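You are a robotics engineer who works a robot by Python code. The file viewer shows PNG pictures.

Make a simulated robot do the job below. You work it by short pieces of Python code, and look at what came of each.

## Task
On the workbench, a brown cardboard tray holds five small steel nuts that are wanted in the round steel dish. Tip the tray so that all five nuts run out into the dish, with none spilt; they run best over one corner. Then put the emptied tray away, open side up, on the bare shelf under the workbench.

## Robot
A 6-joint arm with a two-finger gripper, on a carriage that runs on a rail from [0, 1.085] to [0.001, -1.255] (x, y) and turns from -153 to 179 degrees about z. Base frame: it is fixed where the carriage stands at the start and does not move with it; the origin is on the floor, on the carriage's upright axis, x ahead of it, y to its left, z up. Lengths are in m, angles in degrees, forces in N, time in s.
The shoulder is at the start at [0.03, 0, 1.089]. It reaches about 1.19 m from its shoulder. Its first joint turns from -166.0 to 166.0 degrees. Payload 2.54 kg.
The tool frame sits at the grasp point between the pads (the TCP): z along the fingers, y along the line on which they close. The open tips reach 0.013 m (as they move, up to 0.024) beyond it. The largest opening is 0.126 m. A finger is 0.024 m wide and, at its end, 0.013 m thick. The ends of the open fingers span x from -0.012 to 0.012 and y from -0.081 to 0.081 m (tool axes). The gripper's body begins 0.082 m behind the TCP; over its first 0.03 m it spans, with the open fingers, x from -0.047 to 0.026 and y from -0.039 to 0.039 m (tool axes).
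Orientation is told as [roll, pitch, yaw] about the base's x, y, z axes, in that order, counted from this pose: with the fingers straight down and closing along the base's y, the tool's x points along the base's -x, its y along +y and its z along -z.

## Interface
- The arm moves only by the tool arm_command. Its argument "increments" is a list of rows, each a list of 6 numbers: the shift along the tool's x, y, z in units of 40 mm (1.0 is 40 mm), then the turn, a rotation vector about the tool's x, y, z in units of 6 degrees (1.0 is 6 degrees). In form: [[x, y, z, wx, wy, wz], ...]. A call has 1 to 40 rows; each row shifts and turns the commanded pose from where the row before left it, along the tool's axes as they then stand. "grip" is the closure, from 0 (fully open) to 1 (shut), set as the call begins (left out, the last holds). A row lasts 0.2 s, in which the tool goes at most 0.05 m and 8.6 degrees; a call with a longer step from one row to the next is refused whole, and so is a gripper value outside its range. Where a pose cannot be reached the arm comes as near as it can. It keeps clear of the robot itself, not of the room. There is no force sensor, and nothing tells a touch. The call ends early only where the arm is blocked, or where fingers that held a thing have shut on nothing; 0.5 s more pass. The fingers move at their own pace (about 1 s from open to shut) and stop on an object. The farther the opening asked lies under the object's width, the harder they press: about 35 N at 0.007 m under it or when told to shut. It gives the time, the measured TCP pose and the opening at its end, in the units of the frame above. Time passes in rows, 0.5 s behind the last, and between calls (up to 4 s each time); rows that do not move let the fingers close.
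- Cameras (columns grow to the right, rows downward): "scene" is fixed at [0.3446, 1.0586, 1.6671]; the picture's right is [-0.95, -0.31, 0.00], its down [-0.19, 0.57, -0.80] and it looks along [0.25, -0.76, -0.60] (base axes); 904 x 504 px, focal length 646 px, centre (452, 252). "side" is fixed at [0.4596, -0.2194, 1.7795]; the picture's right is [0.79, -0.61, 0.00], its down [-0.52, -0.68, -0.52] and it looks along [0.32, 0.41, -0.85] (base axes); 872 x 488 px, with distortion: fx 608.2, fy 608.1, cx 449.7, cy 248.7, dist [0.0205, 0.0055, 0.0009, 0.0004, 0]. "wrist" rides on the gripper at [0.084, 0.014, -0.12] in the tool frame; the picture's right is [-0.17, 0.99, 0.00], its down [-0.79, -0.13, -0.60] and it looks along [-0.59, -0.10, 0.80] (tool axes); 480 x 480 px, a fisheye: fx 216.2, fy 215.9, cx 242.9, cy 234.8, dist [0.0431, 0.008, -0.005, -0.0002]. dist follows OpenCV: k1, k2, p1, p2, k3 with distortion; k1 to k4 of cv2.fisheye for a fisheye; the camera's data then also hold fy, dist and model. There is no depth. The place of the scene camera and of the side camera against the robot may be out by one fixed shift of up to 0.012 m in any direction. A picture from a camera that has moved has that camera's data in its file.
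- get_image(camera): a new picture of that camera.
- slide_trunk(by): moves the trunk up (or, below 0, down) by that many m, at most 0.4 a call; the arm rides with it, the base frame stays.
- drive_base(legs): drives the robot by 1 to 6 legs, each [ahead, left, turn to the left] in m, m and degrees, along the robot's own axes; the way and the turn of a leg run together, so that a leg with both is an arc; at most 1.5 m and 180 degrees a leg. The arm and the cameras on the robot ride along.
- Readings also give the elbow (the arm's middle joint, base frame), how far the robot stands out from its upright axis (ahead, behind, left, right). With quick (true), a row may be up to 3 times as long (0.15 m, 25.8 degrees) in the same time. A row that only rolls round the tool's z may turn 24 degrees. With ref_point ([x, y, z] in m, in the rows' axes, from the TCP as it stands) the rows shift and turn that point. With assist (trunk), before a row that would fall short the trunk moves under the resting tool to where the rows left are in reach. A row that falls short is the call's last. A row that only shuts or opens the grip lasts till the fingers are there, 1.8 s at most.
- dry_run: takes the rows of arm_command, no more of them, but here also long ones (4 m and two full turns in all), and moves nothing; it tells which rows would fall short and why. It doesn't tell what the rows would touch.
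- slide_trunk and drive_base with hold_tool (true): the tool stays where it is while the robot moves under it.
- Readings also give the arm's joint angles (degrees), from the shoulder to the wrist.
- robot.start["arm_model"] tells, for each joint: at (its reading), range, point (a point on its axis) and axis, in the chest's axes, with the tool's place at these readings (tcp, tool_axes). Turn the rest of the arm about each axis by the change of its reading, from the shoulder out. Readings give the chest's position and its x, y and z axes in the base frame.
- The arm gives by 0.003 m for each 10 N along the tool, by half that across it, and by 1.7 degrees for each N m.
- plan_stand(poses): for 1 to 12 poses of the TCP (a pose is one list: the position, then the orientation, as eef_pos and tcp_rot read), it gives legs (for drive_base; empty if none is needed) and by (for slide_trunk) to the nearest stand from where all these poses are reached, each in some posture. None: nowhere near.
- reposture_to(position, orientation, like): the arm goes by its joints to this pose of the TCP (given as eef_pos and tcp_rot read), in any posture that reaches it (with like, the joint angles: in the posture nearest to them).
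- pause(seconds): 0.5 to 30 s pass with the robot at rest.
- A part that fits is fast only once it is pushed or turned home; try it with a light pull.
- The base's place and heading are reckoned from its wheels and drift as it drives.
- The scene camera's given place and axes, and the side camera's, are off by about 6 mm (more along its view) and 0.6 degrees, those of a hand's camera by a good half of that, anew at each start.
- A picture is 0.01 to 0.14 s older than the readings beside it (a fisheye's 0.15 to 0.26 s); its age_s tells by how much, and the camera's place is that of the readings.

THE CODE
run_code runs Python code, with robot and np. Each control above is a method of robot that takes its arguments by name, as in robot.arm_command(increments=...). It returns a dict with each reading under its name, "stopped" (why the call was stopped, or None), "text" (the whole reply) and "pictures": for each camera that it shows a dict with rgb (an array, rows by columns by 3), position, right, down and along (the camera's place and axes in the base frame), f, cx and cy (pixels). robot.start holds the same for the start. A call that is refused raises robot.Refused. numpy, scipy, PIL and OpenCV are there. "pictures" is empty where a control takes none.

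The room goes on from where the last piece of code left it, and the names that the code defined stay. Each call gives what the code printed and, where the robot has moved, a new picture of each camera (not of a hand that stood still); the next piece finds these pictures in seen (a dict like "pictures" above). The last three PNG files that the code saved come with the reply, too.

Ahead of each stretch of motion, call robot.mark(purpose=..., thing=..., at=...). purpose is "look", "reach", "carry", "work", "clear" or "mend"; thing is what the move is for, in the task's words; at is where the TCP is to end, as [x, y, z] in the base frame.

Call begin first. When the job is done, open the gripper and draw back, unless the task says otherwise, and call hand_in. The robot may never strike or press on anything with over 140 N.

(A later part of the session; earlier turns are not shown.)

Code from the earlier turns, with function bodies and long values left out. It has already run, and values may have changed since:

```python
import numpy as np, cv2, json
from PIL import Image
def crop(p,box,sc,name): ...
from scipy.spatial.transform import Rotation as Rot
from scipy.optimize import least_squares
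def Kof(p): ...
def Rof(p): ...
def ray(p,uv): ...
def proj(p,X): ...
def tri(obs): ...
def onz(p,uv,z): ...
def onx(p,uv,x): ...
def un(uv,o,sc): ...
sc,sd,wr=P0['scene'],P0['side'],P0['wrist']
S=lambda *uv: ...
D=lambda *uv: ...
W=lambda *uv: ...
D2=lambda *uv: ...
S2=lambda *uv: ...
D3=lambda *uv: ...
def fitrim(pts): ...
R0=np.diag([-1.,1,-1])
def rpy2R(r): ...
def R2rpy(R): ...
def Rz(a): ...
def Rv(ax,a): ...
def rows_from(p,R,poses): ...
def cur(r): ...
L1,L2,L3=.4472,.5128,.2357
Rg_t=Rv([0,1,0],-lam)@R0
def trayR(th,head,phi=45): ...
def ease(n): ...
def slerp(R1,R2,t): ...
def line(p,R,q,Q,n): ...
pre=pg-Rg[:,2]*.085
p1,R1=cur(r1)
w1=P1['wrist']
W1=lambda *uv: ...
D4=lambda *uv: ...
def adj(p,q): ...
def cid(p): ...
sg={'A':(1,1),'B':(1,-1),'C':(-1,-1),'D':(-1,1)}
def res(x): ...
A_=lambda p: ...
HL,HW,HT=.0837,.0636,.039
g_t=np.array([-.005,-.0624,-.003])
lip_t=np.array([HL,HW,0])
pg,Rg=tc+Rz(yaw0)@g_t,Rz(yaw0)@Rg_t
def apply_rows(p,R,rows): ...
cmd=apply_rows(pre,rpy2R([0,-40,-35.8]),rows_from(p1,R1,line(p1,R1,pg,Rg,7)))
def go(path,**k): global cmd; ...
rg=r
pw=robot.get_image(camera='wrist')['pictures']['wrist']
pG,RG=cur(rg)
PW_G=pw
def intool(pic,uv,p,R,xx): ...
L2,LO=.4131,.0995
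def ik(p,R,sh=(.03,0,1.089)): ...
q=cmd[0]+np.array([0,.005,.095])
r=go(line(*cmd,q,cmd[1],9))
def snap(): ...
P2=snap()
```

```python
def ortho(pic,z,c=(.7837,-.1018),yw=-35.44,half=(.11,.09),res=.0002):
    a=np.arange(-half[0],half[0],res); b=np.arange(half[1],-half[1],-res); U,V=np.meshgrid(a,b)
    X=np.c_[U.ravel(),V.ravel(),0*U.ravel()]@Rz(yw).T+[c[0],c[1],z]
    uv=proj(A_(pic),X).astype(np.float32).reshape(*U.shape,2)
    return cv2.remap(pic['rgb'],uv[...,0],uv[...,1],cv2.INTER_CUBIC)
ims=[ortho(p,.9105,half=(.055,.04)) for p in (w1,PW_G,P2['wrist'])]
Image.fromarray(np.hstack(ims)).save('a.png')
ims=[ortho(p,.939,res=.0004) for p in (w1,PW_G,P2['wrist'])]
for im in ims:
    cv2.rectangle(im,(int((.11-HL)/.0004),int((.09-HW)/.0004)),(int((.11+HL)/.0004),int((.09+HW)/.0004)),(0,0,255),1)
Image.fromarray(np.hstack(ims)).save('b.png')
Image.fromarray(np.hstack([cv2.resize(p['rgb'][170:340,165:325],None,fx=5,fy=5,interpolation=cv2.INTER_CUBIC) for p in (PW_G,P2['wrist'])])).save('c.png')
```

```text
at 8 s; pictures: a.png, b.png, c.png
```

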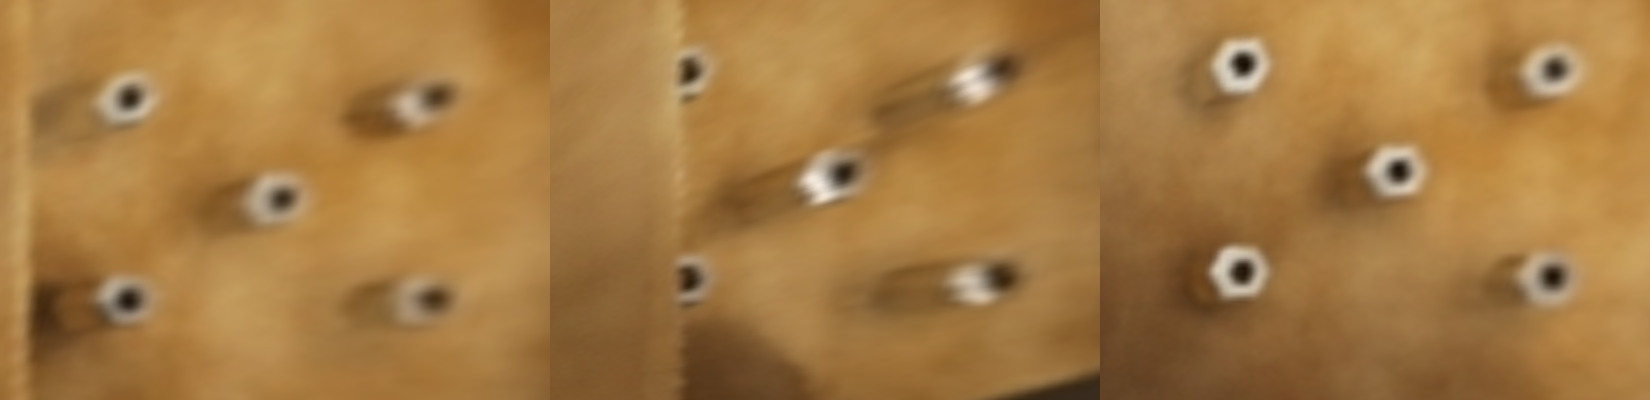

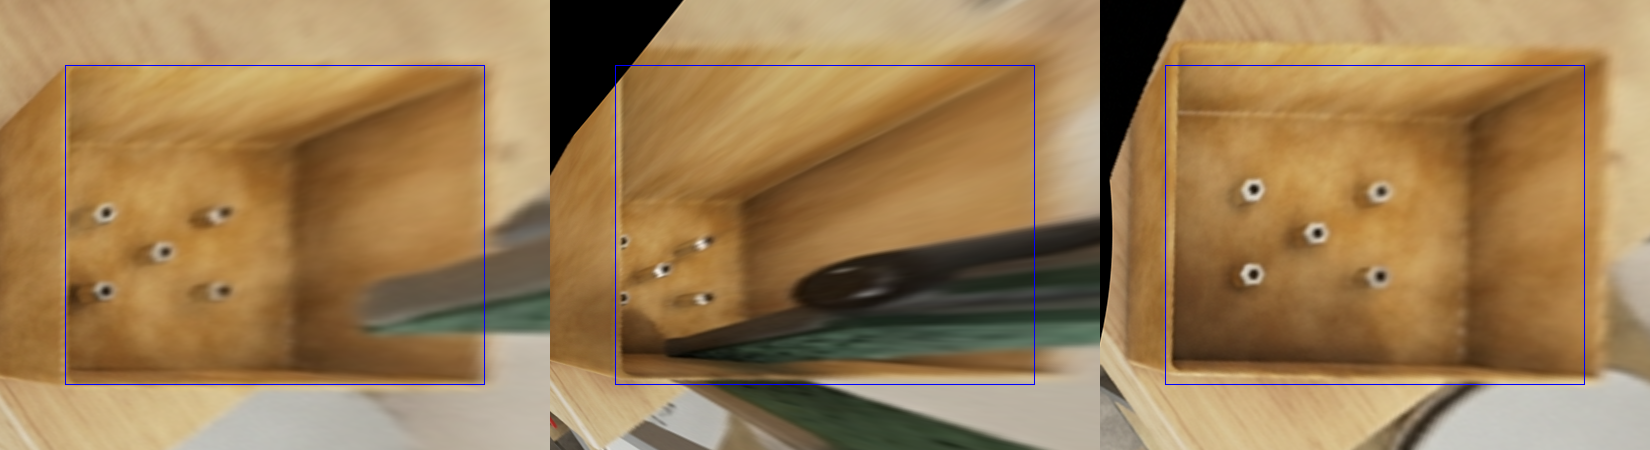

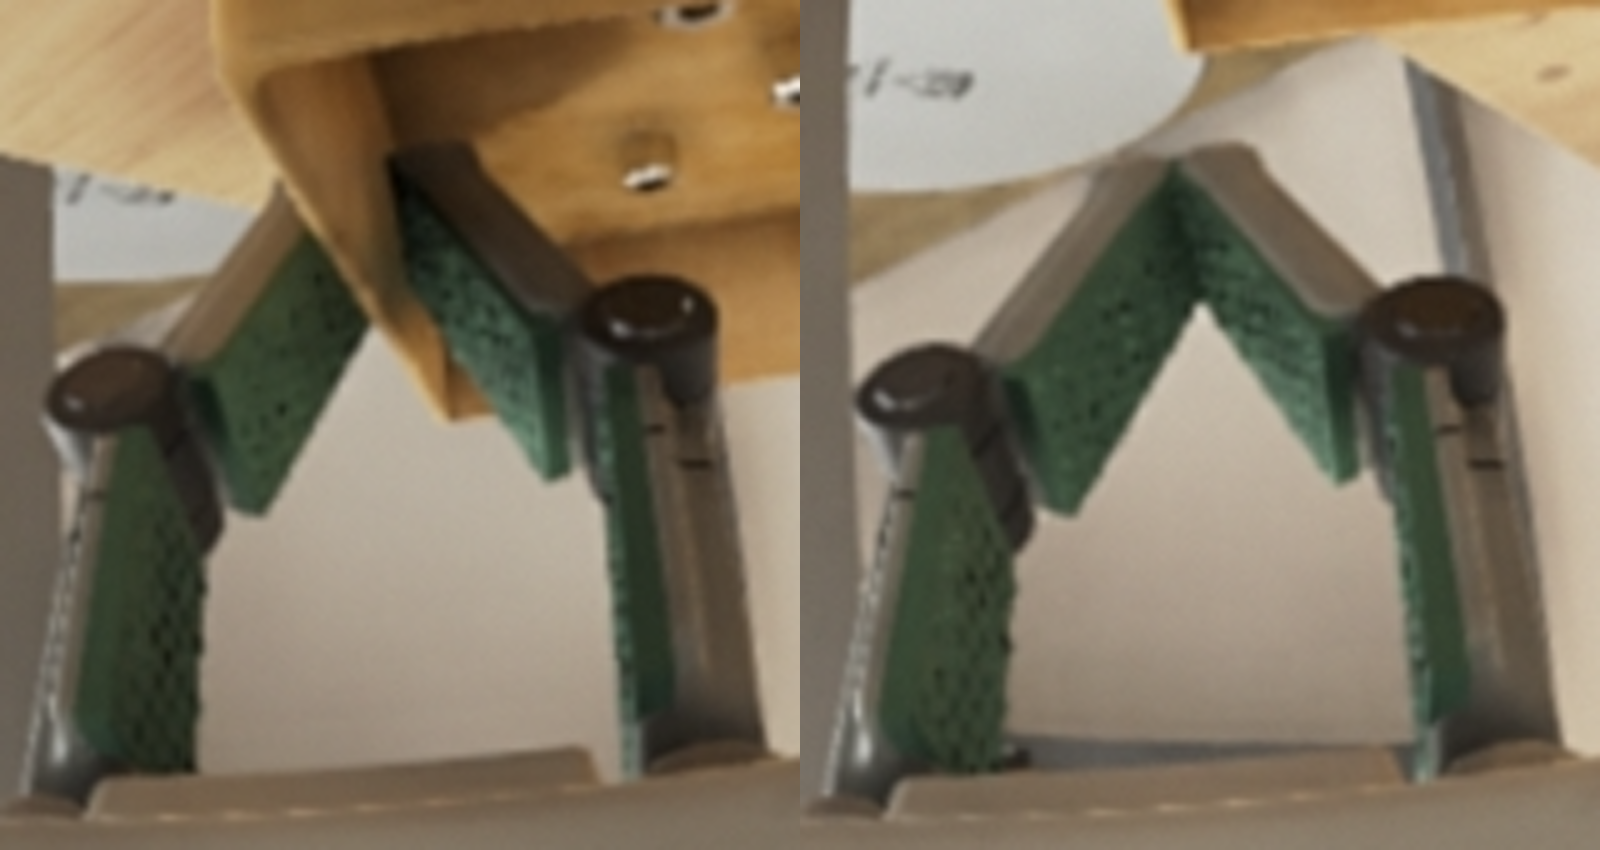

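```python
S5=lambda *uv:(sc,un(uv,(360,80),6)); D5=lambda *uv:(sd,un(uv,(460,310),4))
def corner(k,z=0): return np.array([sg[k][0]*HL,sg[k][1]*HW,z])
ob=[(corner('A'),S5(152,580)),(corner('B'),S5(436,486)),(corner('C'),S5(689,667)),(corner('D'),S5(398,782)),(corner('D',-HT),S5(399,871)),(corner('A'),D5(686,101)),(corner('B'),D5(749,446)),(corner('C',-HT),D5(248,487))]
o=least_squares(lambda q:np.concatenate([proj(A_(p),np.r_[q[:2],.939]+Rz(q[2])@c)[0]-uv for c,(p,uv) in ob]),[.785,-.1,-36]); print(o.x,o.fun.round(1))
tc=np.r_[o.x[:2],.939]; yaw0=o.x[2]
d_t=np.array([1,-1,0])/2**.5
g_t=corner('D',-.003)+.0026*d_t; Rg_t=rpy2R([-13,0,45]); lip_t=corner('B')
pg,Rg=tc+Rz(yaw0)@g_t,Rz(yaw0)@Rg_t
print(pg,R2rpy(Rg),ik(pg,Rg))
def trayR(th,az): return Rz(az+45)@Rv(np.cross([0,0,1],d_t),th)
for az in (-110,-125,-140):
  print('az',az)
  for th in (0,30,60,90,110,125,140,150):
    Q=trayR(th,az); lip=np.array([.746,.201,.935+.06*max(0,np.cos(np.radians(th)))])
    p=lip+Q@(g_t-lip_t); R=Q@Rg_t; j,E,w=ik(p,R)
    print(th,p.round(3),j.round(0),w.round(3),'cam',(p+R@[.084,.014,-.12]).round(3))
```

```text
[  0.7866  -0.1    -36.5399] [ 0.2 -0.3  0.1 -0.   0.4  0.7 -0.3 -0.5 -0.2  0.2 -0.9  0.4  0.1 -0.1  0.8 -0.3]
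[ 0.7576 -0.0016  0.936 ] [-13.       0.       8.4601] (array([ -4.0398,  41.8343, 128.39  , -12.9626,  89.0066,  -4.3075]), array([0.3275, 0.021 , 1.4222]), array([0.7498, 0.0508, 1.1657]))
az -110
0 [0.79  0.404 0.992] [-30.  62. 101.  -8. 100.  50.] [0.808 0.454 1.222] cam [0.725 0.471 1.106]
30 [0.781 0.38  1.087] [-23.  41. 106.  13.  78.  42.] [0.757 0.315 1.313] cam [0.694 0.388 1.206]
60 [0.755 0.31  1.142] [-13.  28. 116.  42.  67.  23.] [0.696 0.148 1.302] cam [0.65  0.265 1.234]
90 [0.72  0.214 1.141] [  0.  29. 134.  76.  71.   5.] [ 0.642 -0.002  1.194] cam [0.602 0.135 1.181]
110 [0.696 0.147 1.129] [  7.  37. 147.  97.  77.  -2.] [ 0.616 -0.073  1.101] cam [0.576 0.062 1.129]
125 [0.68  0.102 1.105] [ 10.  46. 157. 112.  81.  -4.] [ 0.605 -0.103  1.017] cam [0.561 0.021 1.073]
140 [0.666 0.064 1.07 ] [ 11.  58. 165. 127.  83.  -5.] [ 0.602 -0.112  0.928] cam [ 0.551 -0.005  1.008]
150 [0.659 0.045 1.04 ] [ 10.  66. 169. 137.  84.  -7.] [ 0.604 -0.106  0.868] cam [ 0.548 -0.013  0.962]
az -125
0 [0.841 0.386 0.992] [-27.  75.  88.  -6. 101.  61.] [0.871 0.429 1.222] cam [0.795 0.467 1.106]
30 [0.826 0.364 1.087] [-22.  45. 103.   9.  76.  56.] [0.786 0.308 1.313] cam [0.745 0.395 1.206]
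60 [0.783 0.304 1.142] [-14.  27. 116.  35.  57.  38.] [0.684 0.162 1.302] cam [0.67  0.288 1.234]
90 [0.724 0.22  1.141] [ -3.  24. 137.  74.  53.  10.] [0.593 0.032 1.194] cam [0.59  0.175 1.181]
110 [0.684 0.162 1.129] [  3.  32. 153.  98.  59.  -4.] [ 0.55  -0.03   1.101] cam [0.546 0.111 1.129]
125 [0.656 0.123 1.105] [  6.  43. 166. 115.  64. -12.] [ 0.531 -0.056  1.017] cam [0.521 0.075 1.073]
140 [0.633 0.09  1.07 ] [  7.  56. 176. 130.  68. -17.] [ 0.525 -0.064  0.928] cam [0.505 0.053 1.008]
150 [0.621 0.073 1.04 ] [  7.  65. 180. 141.  71. -21.] [ 0.529 -0.059  0.868] cam [0.5   0.045 0.962]
az -140
code10:13: RuntimeWarning: invalid value encountered in arccos
  a=np.arctan2(r,w[2])-np.arccos((L1**2+d*d-L2**2)/(2*L1*d)); e=np.array([L1*np.sin(a),L1*np.cos(a)])
0 [0.885 0.355 0.992] [-23.  nan  nan  -4. 102.  73.] [0.926 0.389 1.222] cam [0.862 0.445 1.106]
30 [0.865 0.338 1.087] [-21.  48. 101.   6.  74.  70.] [0.813 0.294 1.313] cam [0.795 0.389 1.206]
60 [0.809 0.291 1.142] [-16.  27. 117.  24.  48.  56.] [0.676 0.18  1.302] cam [0.695 0.305 1.234]
90 [0.73  0.225 1.141] [ -8.  21. 139.  66.  34.  20.] [0.554 0.077 1.194] cam [0.589 0.216 1.181]
110 [0.676 0.179 1.129] [ -4.  28. 158. 102.  37.  -9.] [0.497 0.029 1.101] cam [0.529 0.166 1.129]
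125 [0.639 0.149 1.105] [ -1.  41. 173. 123.  44. -25.] [0.472 0.008 1.017] cam [0.496 0.138 1.073]
140 [0.608 0.123 1.07 ] [ -0.  56. 185. 140.  52. -36.] [0.464 0.002 0.928] cam [0.475 0.12  1.008]
150 [0.592 0.109 1.04 ] [ -1.  65. 189. 149.  58. -42.] [0.469 0.006 0.868] cam [0.468 0.114 0.962]
at 8 s; pictures: none, as the robot has not moved
```

```python
def bez(P,t):
    P=[np.array(x,float) for x in P]
    while len(P)>1: P=[a+(b-a)*t for a,b in zip(P[:-1],P[1:])]
    return P[0]
pa,Ra=cmd
ctrl=[pa,pg-Rg[:,2]*.10,pg-Rg[:,2]*.08,pg]
path=[(bez(ctrl,t),slerp(Ra,Rg,min(1,1-(1-min(t/.75,1))**1.5))) for t in ease(16)]
for q,Q in path: print(q,R2rpy(Q).round(1))
print(robot.dry_run(increments=rows_from(*cmd,path))['text'])
robot.mark(purpose='mend',thing='brown cardboard tray, grip anew at its corner',at=[float(x) for x in pg])
r=go(path,grip=.64)
P3=snap(); crop(P3['wrist'],(60,90,380,350),3,'a.png'); crop(P3['scene'],(360,100,540,260),6,'c.png')
```

```text
[ 0.7451 -0.1394  1.0265] [ -1.  -38.9 -34.1]
[ 0.746  -0.1245  1.0271] [ -2.9 -36.7 -30.5]
[ 0.7472 -0.1033  1.0276] [ -5.5 -33.4 -25.5]
[ 0.7486 -0.0792  1.0276] [ -8.  -29.  -19.8]
[ 0.7501 -0.0552  1.0266] [-10.2 -23.9 -14. ]
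[ 0.7515 -0.0339  1.0241] [-11.8 -18.4  -8.4]
[ 0.7527 -0.0167  1.0197] [-12.7 -13.   -3.2]
[ 0.7537 -0.0045  1.0131] [-13.1  -8.1   1.2]
[0.7546 0.0029 1.0042] [-13.2  -4.    4.9]
[0.7553 0.0063 0.9934] [-13.1  -1.1   7.5]
[0.7559 0.0067 0.9812] [-13.    0.    8.5]
[0.7564 0.0052 0.9684] [-13.    0.    8.5]
[0.7569 0.0029 0.9561] [-13.    0.    8.5]
[0.7572 0.0006 0.9457] [-13.    0.    8.5]
[ 0.7575 -0.001   0.9386] [-13.    0.    8.5]
[ 0.7576 -0.0016  0.936 ] [-13.    0.    8.5]
every row is in reach
t: 11.8
eef_pos: [0.7593, -0.0022, 0.9384]
tcp_rot: [-13.0, 0.0, 8.5]
width: 0.044
joint angles: [-4.0, 41.7, 0.0, 128.1, -13.0, 88.9, -4.4]
elbow: [0.328, 0.0211, 1.4208]
joints allow a turn about the tool's z of: [170.0, -160.0]
trunk travel left (down, up): [-0.309, 0.181]
robot x, y, heading: [0.0022, -0.001, 0.1]
stands out: [0.804, 0.238, 1.315, 1.485]
chest position: [0.0003, 0.0002, 1.0891]
chest axes: [[1.0, 0.0, -0.0001], [0.0, 1.0, 0.0], [0.0001, 0.0, 1.0]]
cmd [ 0.7576 -0.0016  0.936 ] [-13.       0.       8.4601]
at 12 s; pictures: scene, wrist, side, a.png, c.png
```

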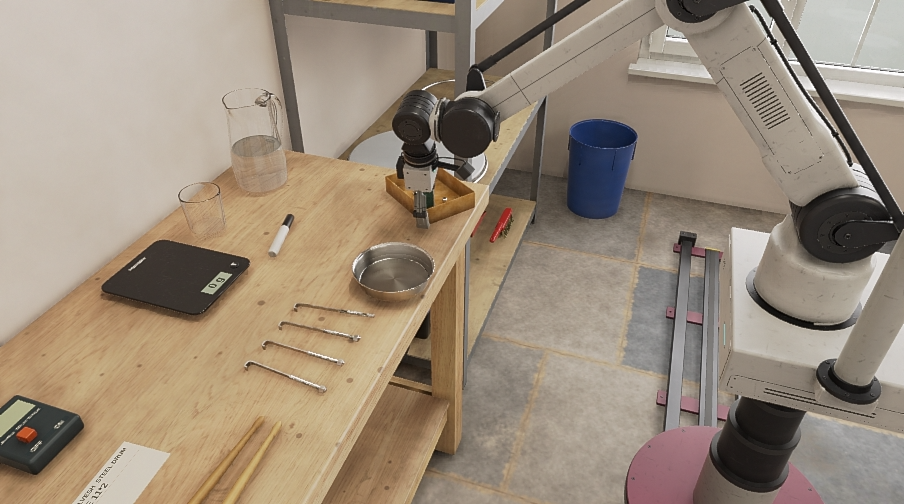

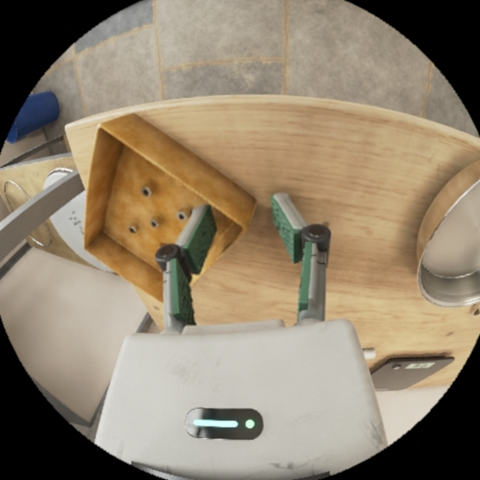

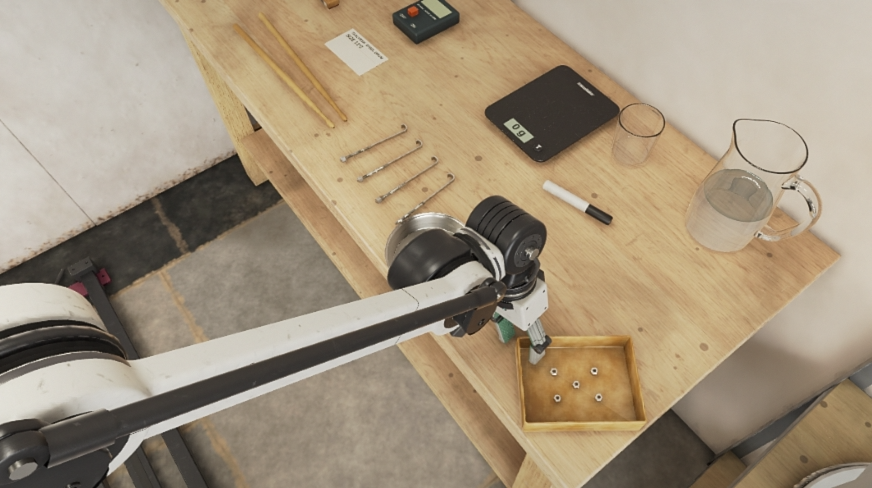

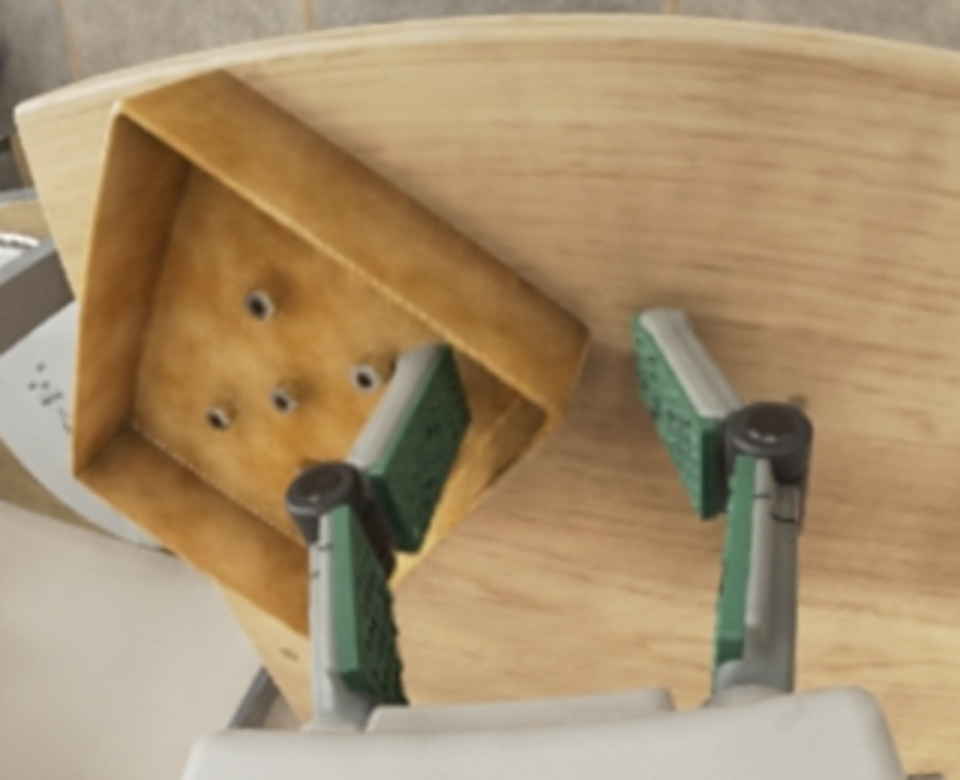

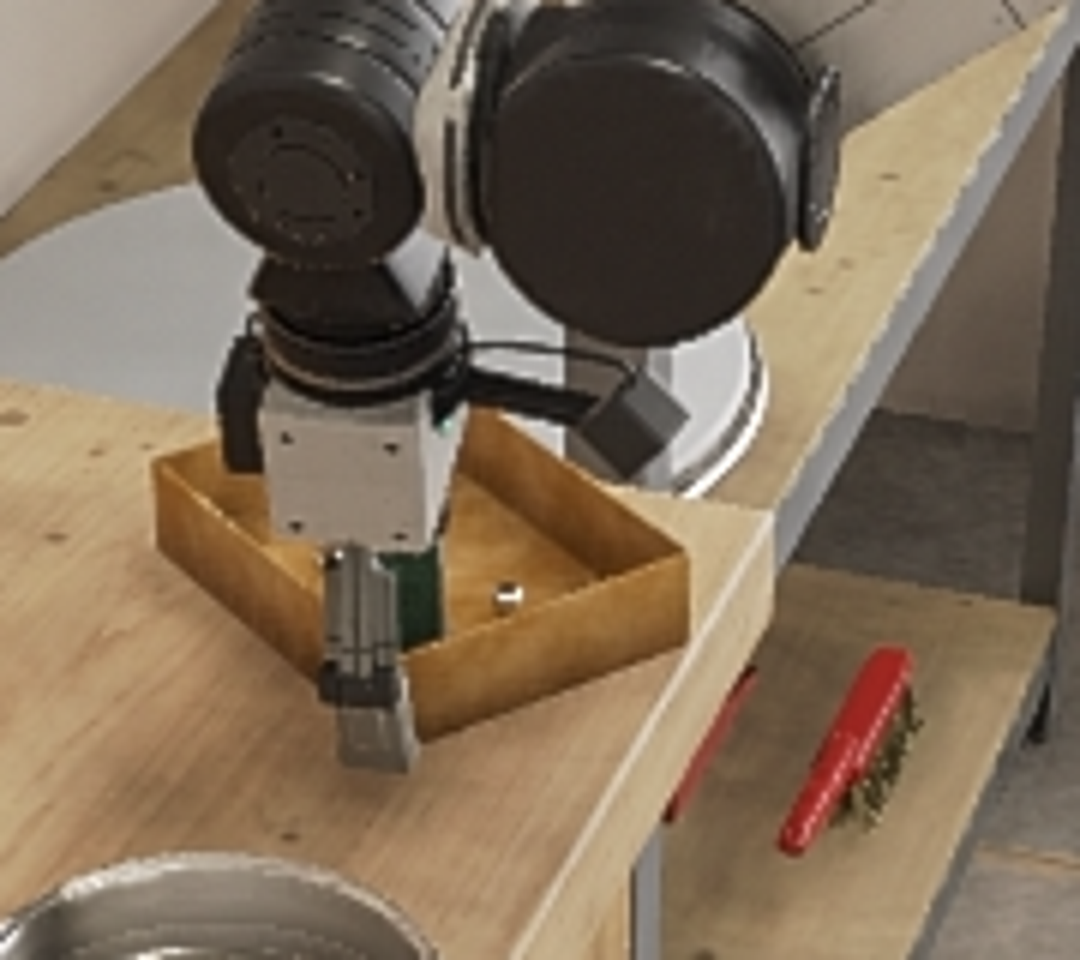

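```python
cmd=cur(r)
r=go([(pg,Rg)]*4,grip=1); rg=r
P4=snap(); crop(P4['wrist'],(60,90,380,350),3,'a.png'); crop(P4['side'],(470,290,680,460),5,'b.png')
```

```text
t: 12.7
eef_pos: [0.7573, -0.002, 0.9339]
tcp_rot: [-13.0, 0.0, 8.4]
width: 0.0155
joint angles: [-4.1, 41.9, 0.0, 128.6, -13.0, 88.9, -4.3]
elbow: [0.3284, 0.0212, 1.4225]
joints allow a turn about the tool's z of: [170.0, -160.0]
trunk travel left (down, up): [-0.309, 0.181]
robot x, y, heading: [0.0022, -0.001, 0.1]
stands out: [0.803, 0.238, 1.315, 1.485]
chest position: [0.0002, 0.0002, 1.089]
chest axes: [[1.0, 0.0, 0.0], [0.0, 1.0, 0.0], [0.0, 0.0, 1.0]]
cmd [ 0.7576 -0.0016  0.936 ] [-13.       0.       8.4601]
at 13 s; pictures: scene, wrist, side, a.png, b.png
```

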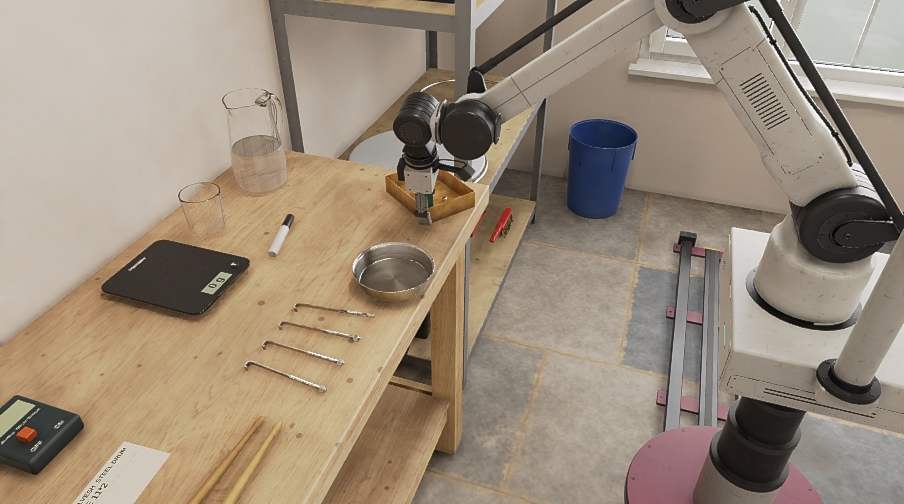

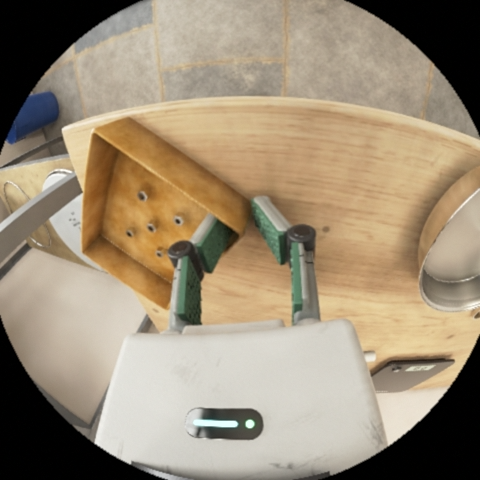

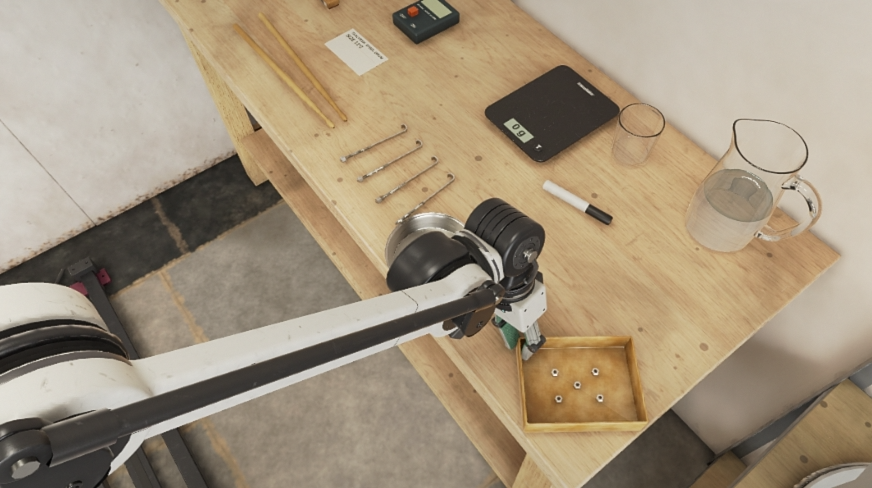

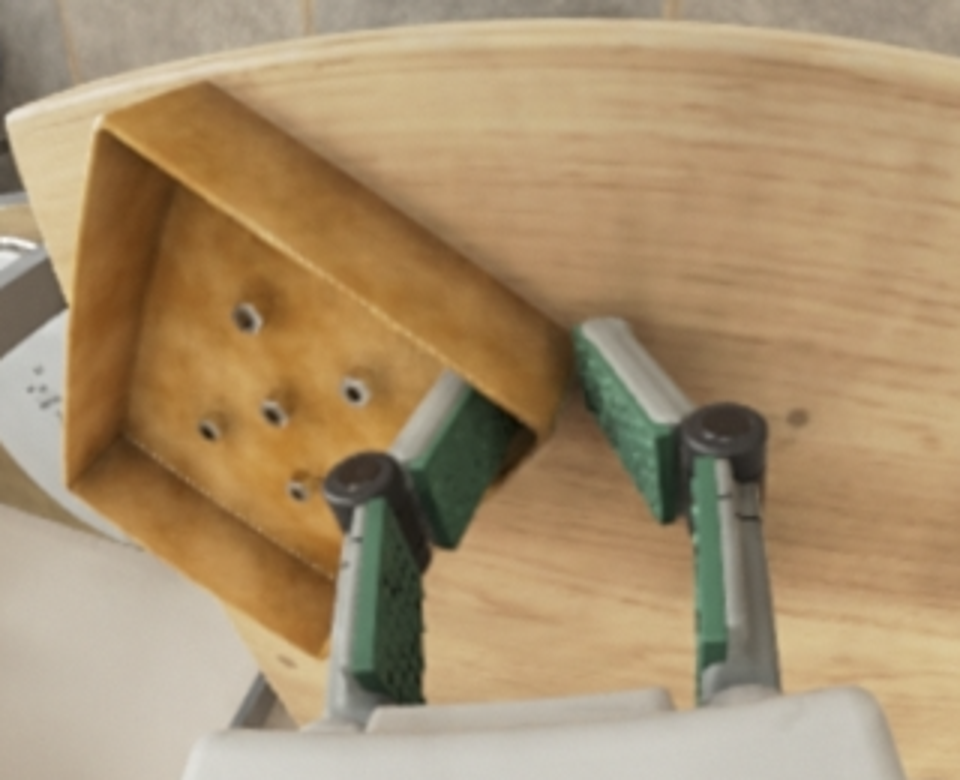

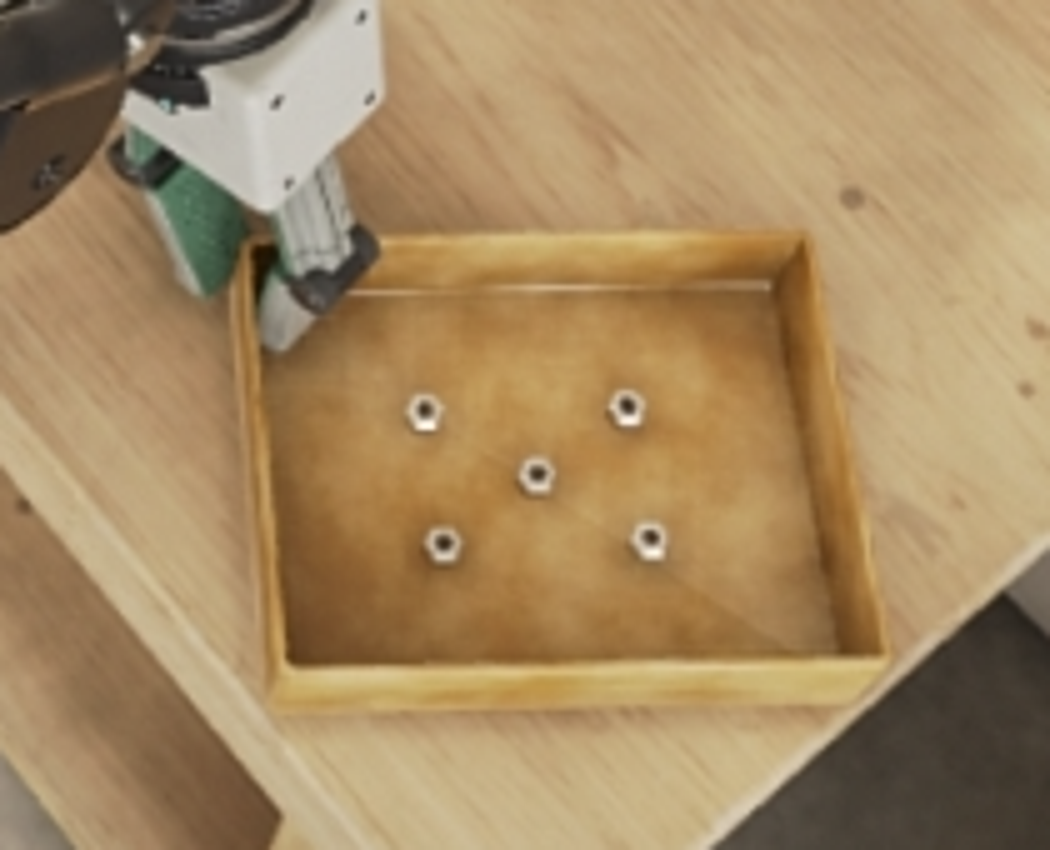

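```python
cmd=cur(rg); pG,RG=cur(rg)
q=cmd[0]+np.array([0,0,.04])
robot.mark(purpose='carry',thing='brown cardboard tray with the five nuts',at=[float(x) for x in q])
r=go(line(*cmd,q,cmd[1],6))
P5=snap(); r5=r; crop(P5['wrist'],(60,90,380,350),3,'a.png'); crop(P5['side'],(470,290,700,470),5,'b.png'); crop(P5['scene'],(360,100,540,260),6,'c.png')
```

```text
t: 14.4
eef_pos: [0.7566, -0.0021, 0.9749]
tcp_rot: [-12.9, 0.0, 8.5]
width: 0.0155
joint angles: [-4.0, 38.7, 0.0, 124.4, -12.8, 88.9, -4.4]
elbow: [0.311, 0.0189, 1.4394]
joints allow a turn about the tool's z of: [170.0, -160.0]
trunk travel left (down, up): [-0.309, 0.181]
robot x, y, heading: [0.0022, -0.001, 0.1]
stands out: [0.802, 0.238, 1.315, 1.485]
chest position: [0.0002, 0.0002, 1.089]
chest axes: [[1.0, 0.0, 0.0], [0.0, 1.0, 0.0], [0.0, 0.0, 1.0]]
cmd [ 0.7573 -0.002   0.9739] [-13.    0.    8.4]
at 14 s; pictures: scene, wrist, side, a.png, b.png, c.png
```

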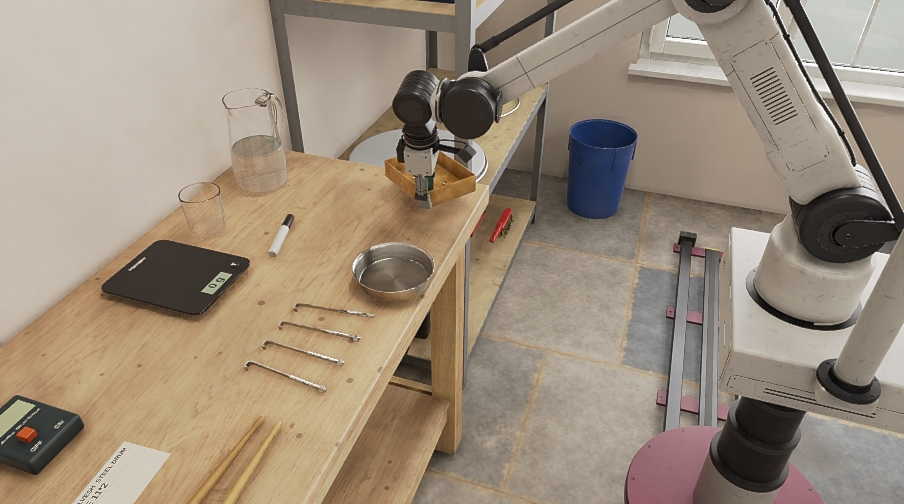

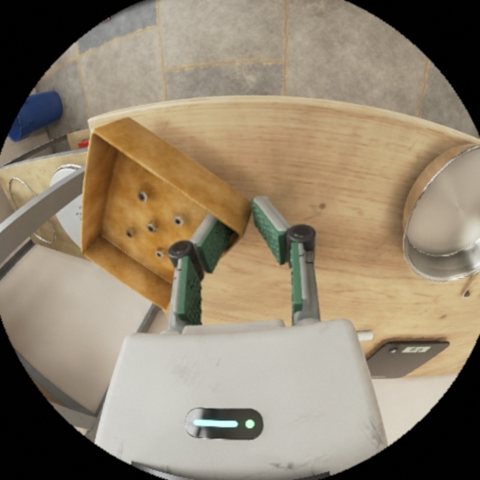

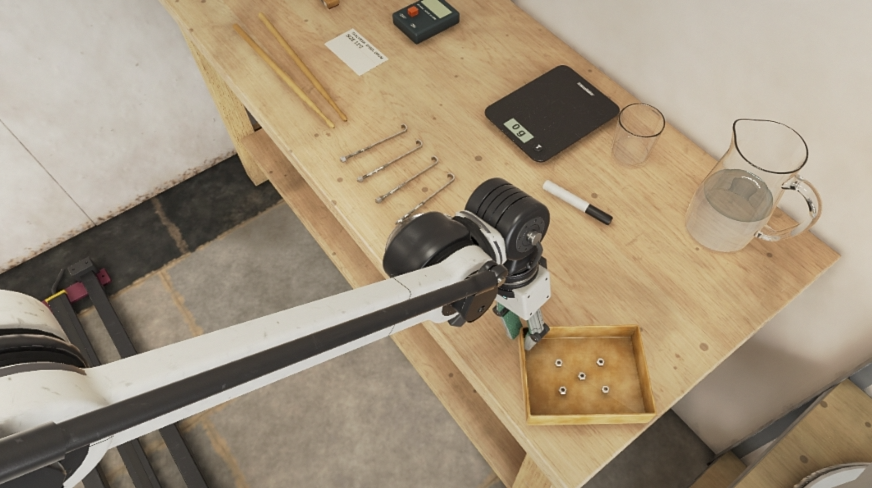

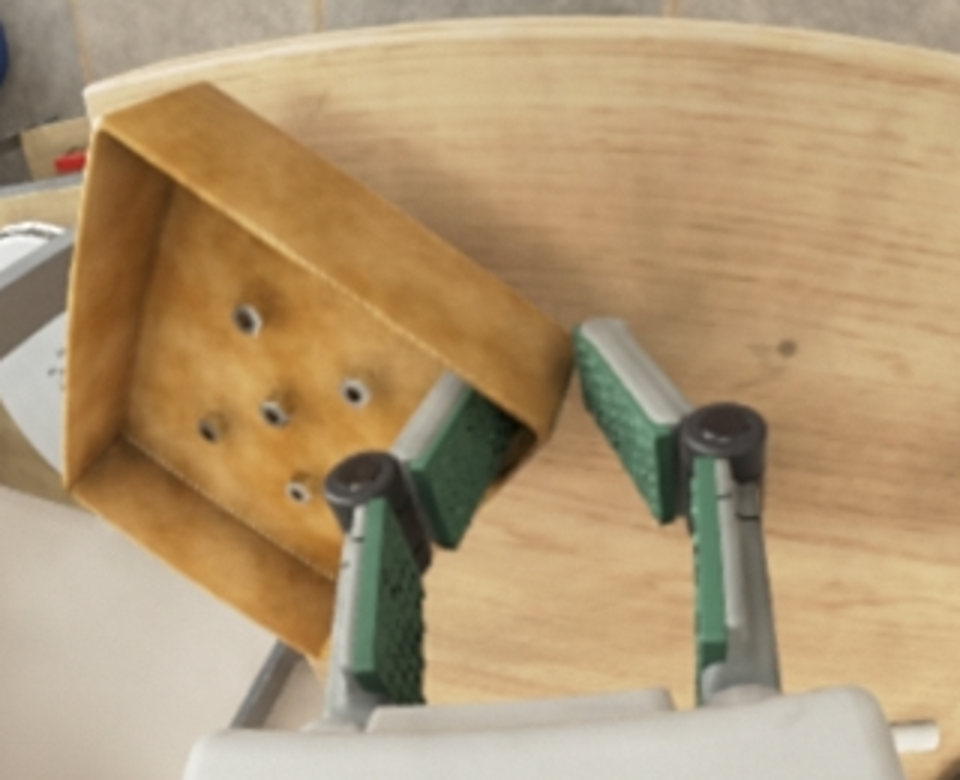

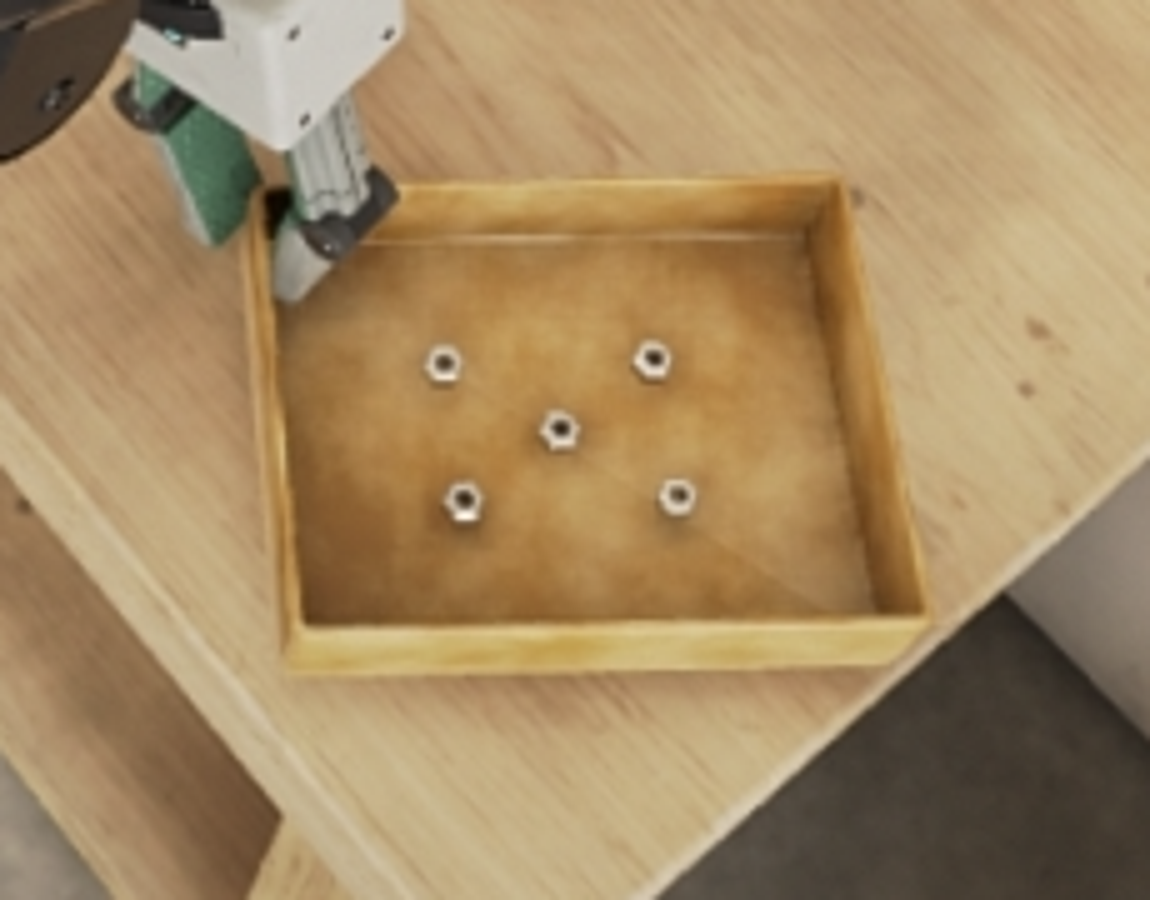

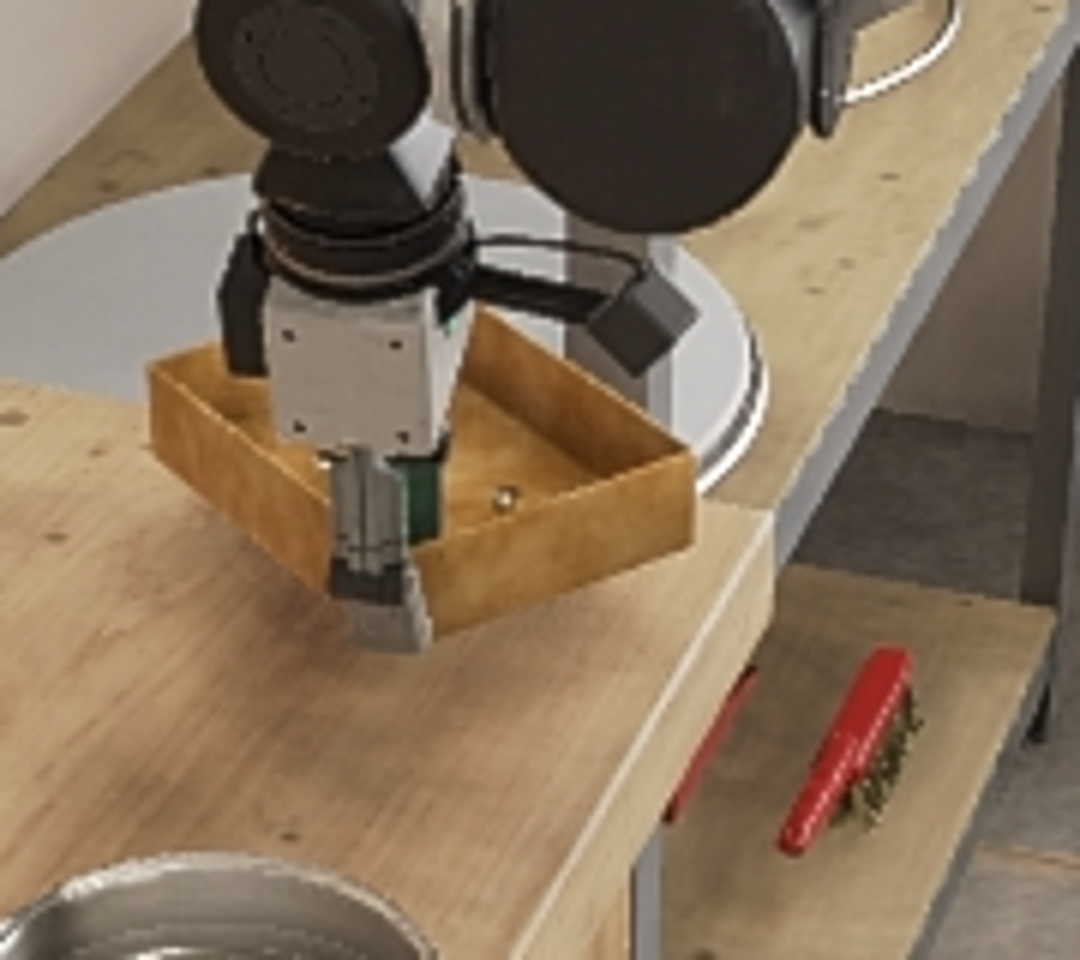

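```python
p5,R5=cur(r5)
W6=lambda *uv:(P5['wrist'],un(uv,(60,90),3)); D6=lambda *uv:(sd,un(uv,(470,290),5)); S6=lambda *uv:(sc,un(uv,(360,100),6))
ob=[(corner('C'),W6(97,118)),(corner('C',-HT),W6(208,81)),(corner('B'),W6(63,488)),(corner('D'),W6(545,440)),(corner('D',-HT),W6(574,342)),(corner('A'),W6(325,662)),
(corner('A'),D6(846,171)),(corner('B'),D6(931,618)),(corner('C'),D6(292,632)),(corner('D'),D6(256,186)),(corner('C',-HT),D6(282,676)),
(corner('A'),S6(147,364)),(corner('C'),S6(695,450)),(corner('C',-HT),S6(695,545)),(corner('A',-HT),S6(151,448))]
def f(q): 
    Q=Rot.from_euler('xyz',q[3:],degrees=True).as_matrix()
    return np.concatenate([proj(A_(p),q[:3]+Q@c)[0]-uv for c,(p,uv) in ob])
o=least_squares(f,[.785,-.1,.98,0,0,-36]); print(o.x,o.fun.round(1))
Q=Rot.from_euler('xyz',o.x[3:],degrees=True).as_matrix()
g_t=Q.T@(p5-o.x[:3]); Rg_t=Q.T@R5; print(g_t,R2rpy(Rg_t))
lip0=o.x[:3]+Q@lip_t; az0=o.x[5]-45; print(lip0,az0)
# dish check with the wrist pictures
DC=np.array([.746,.2012]); DR=.0752
aa=np.linspace(0,2*np.pi,60); ring=lambda r_,z:np.c_[DC[0]+r_*np.cos(aa),DC[1]+r_*np.sin(aa),z+0*aa]
def over(pic,Xs,box,s_,name):
    im=cv2.resize(pic['rgb'][box[1]:box[3],box[0]:box[2]],None,fx=s_,fy=s_,interpolation=cv2.INTER_CUBIC)
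    for uv in proj(A_(pic),Xs): cv2.circle(im,(int((uv[0]-box[0]+.5)*s_),int((uv[1]-box[1]+.5)*s_)),2,(255,0,0),-1)
    Image.fromarray(im).save(name)
over(P5['wrist'],np.r_[ring(DR,.94),ring(.064,.9105)],(370,130,480,300),6,'a.png')
tp=[]
for a,b in ['AB','BC','CD','DA']:
    for t in np.linspace(0,1,60):
        for z in np.linspace(0,-HT,8): tp.append(corner(a,z)*(1-t)+corner(b,z)*t)
for u_ in np.linspace(-HL,HL,25):
    for v_ in np.linspace(-HW,HW,20): tp.append([u_,v_,-HT])
tp=np.array(tp)
prof=np.r_[np.c_[np.linspace(0,.064,30),np.full(30,.9105)],np.c_[np.linspace(.064,.072,15),np.linspace(.9105,.941,15)],[[.076,.941]]]
def clear(p,R):
    Q=R@Rg_t.T; X=(tp-g_t)@Q.T+p; rz=np.c_[np.hypot(*(X[:,:2]-DC).T),X[:,2]]
    return round(float(np.min(np.linalg.norm(rz[:,None]-prof[None],axis=2))),3),round(float(X[:,2].min()-.9),3)
def pose(th,az,lip):
    Q=trayR(th,az); return np.array(lip)+Q@(g_t-lip_t),Q@Rg_t
from scipy.interpolate import PchipInterpolator as PC
AZ=-122; dd=np.array([np.cos(np.radians(AZ)),np.sin(np.radians(AZ))]); LP=DC-.015*dd
key=np.array([[0,0,az0,*lip0],[.2,7,az0-4,.80,-.09,1.0],[.45,20,az0-12,.775,.07,1.0],[.7,45,az0-26,.755,.19,.985],[1,85,AZ,*LP,.945]])
F=PC(key[:,0],key[:,1:])
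def smooth(n,a=.25):
    t=(np.arange(n)+.5)/n; v=np.minimum(1,np.minimum(t,1-t)/a); v=v*v*(3-2*v)*.8+v*.2; return np.cumsum(v)/v.sum()
pathA=[pose(k[0],k[1],k[2:]) for k in F(smooth(32))]
pathB=[pose(th,AZ,[*LP,np.interp(th,[85,100],[.945,.933])]) for th in np.linspace(85,145,7)[1:]]
for q,Q in pathA[::2]+pathB: print(q.round(3),ik(q,Q,(.03,0,.93))[0].round(0),ik(q,Q,(.03,0,.78))[0][1:3].round(0),ik(q,Q)[0][1:3].round(0),ik(q,Q)[2].round(3),clear(q,Q))
for dz in (0,.16,.30):
    print(dz,robot.dry_run(increments=rows_from(*cmd,[(q+[0,0,dz],Q) for q,Q in pathA+pathB]))['text'])
```

```text
[  0.7868  -0.1005   0.9792   0.6361   0.0091 -36.4563] [ 0.3  0.5 -1.7  0.4  0.6 -0.4 -0.8 -2.   1.   1.2 -2.4 -0.3 -1.1  0.1 -0.3 -0.5  0.7 -0.7 -0.2 -0.5 -0.3 -1.6 -0.  -0.5 -0.1  0.8 -0.7  0.7  0.1
  0.9]
[-0.0827  0.0612 -0.005 ] [-13.3566   0.443   44.9546]
[ 0.8163 -0.2014  0.9784] -81.45631846258358
[ 0.757 -0.002  0.974] [ -4.  30. 106. -13.  89.  -4.] [28. 86.] [ 39. 124.] [0.75  0.052 1.203] (0.125, 0.04)
[0.756 0.006 0.978] [ -5.  30. 105. -13.  90.  -4.] [28. 85.] [ 39. 124.] [0.75  0.059 1.207] (0.116, 0.042)
[0.756 0.029 0.989] [ -6.  30. 104. -12.  90.  -2.] [29. 83.] [ 38. 122.] [0.751 0.077 1.219] (0.094, 0.048)
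[0.755 0.068 1.006] [ -8.  30. 101.  -9.  91.   2.] [30. 80.] [ 38. 120.] [0.752 0.106 1.238] (0.061, 0.057)
[0.754 0.117 1.021] [-11.  31.  98.  -6.  91.   7.] [32. 76.] [ 37. 117.] [0.754 0.142 1.256] (0.047, 0.061)
[0.754 0.171 1.035] [-14.  32.  95.  -2.  91.  12.] [35. 73.] [ 38. 115.] [0.756 0.18  1.27 ] (0.049, 0.062)
[0.755 0.225 1.05 ] [-17.  33.  93.   2.  90.  17.] [38. 68.] [ 38. 112.] [0.757 0.217 1.285] (0.044, 0.062)
[0.758 0.271 1.068] [-18.  35.  90.   7.  88.  22.] [42. 63.] [ 38. 110.] [0.758 0.241 1.302] (0.033, 0.063)
[0.763 0.311 1.089] [-19.  35.  87.  13.  84.  26.] [47. 56.] [ 38. 108.] [0.756 0.253 1.317] (0.023, 0.063)
[0.768 0.338 1.11 ] [-19.  34.  87.  20.  78.  30.] [46. 55.] [ 36. 107.] [0.749 0.248 1.326] (0.042, 0.06)
[0.772 0.34  1.129] [-17.  30.  88.  28.  72.  31.] [38. 62.] [ 34. 109.] [0.735 0.218 1.327] (0.039, 0.057)
[0.772 0.323 1.144] [-14.  26.  92.  37.  67.  28.] [30. 69.] [ 30. 113.] [0.714 0.174 1.317] (0.034, 0.054)
[0.765 0.299 1.152] [-11.  21.  98.  47.  61.  24.] [22. 76.] [ 27. 118.] [0.683 0.128 1.293] (0.026, 0.05)
[0.754 0.273 1.154] [ -8.  17. 104.  58.  57.  19.] [15. 83.] [ 25. 125.] [0.653 0.089 1.26 ] (0.02, 0.046)
[0.745 0.256 1.151] [ -6.  15. 108.  65.  56.  15.] [12. 88.] [ 25. 129.] [0.632 0.067 1.235] (0.018, 0.043)
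[0.741 0.249 1.15 ] [ -6.  14. 110.  67.  55.  14.] [11. 89.] [ 25. 131.] [0.625 0.059 1.225] (0.018, 0.042)
[0.722 0.218 1.143] [ -2.  13. 117.  80.  57.   6.] [ 8. 96.] [ 27. 139.] [0.6   0.02  1.177] (0.017, 0.037)
[0.703 0.188 1.133] [  1.  14. 125.  92.  60.  -1.] [  6. 104.] [ 31. 147.] [ 0.58  -0.012  1.126] (0.019, 0.033)
[0.685 0.16  1.122] [  4.  18. 133. 103.  63.  -6.] [  7. 111.] [ 36. 155.] [ 0.564 -0.037  1.074] (0.023, 0.033)
[0.669 0.133 1.104] [  6.  23. 142. 114.  66. -10.] [  9. 120.] [ 44. 163.] [ 0.554 -0.054  1.018] (0.023, 0.033)
[0.654 0.109 1.082] [  7.  30. 151. 124.  69. -14.] [ 13. 129.] [ 52. 170.] [ 0.549 -0.062  0.958] (0.023, 0.033)
[0.641 0.089 1.055] [  7.  38. 159. 134.  72. -17.] [ 19. 138.] [ 60. 175.] [ 0.549 -0.061  0.899] (0.023, 0.033)
0 would fall short: row 37, 38 (row 37: joint 3 at its end (1 is at the shoulder); short by 0.018 m and 5.0 degrees; the last pose is in reach with the trunk moved by -0.1 m; with assist the robot looks for a place from which the rows are in reach)
0.16 every row is in reach
0.3 every row is in reach
at 14 s; pictures: scene, wrist, side, a.png
```

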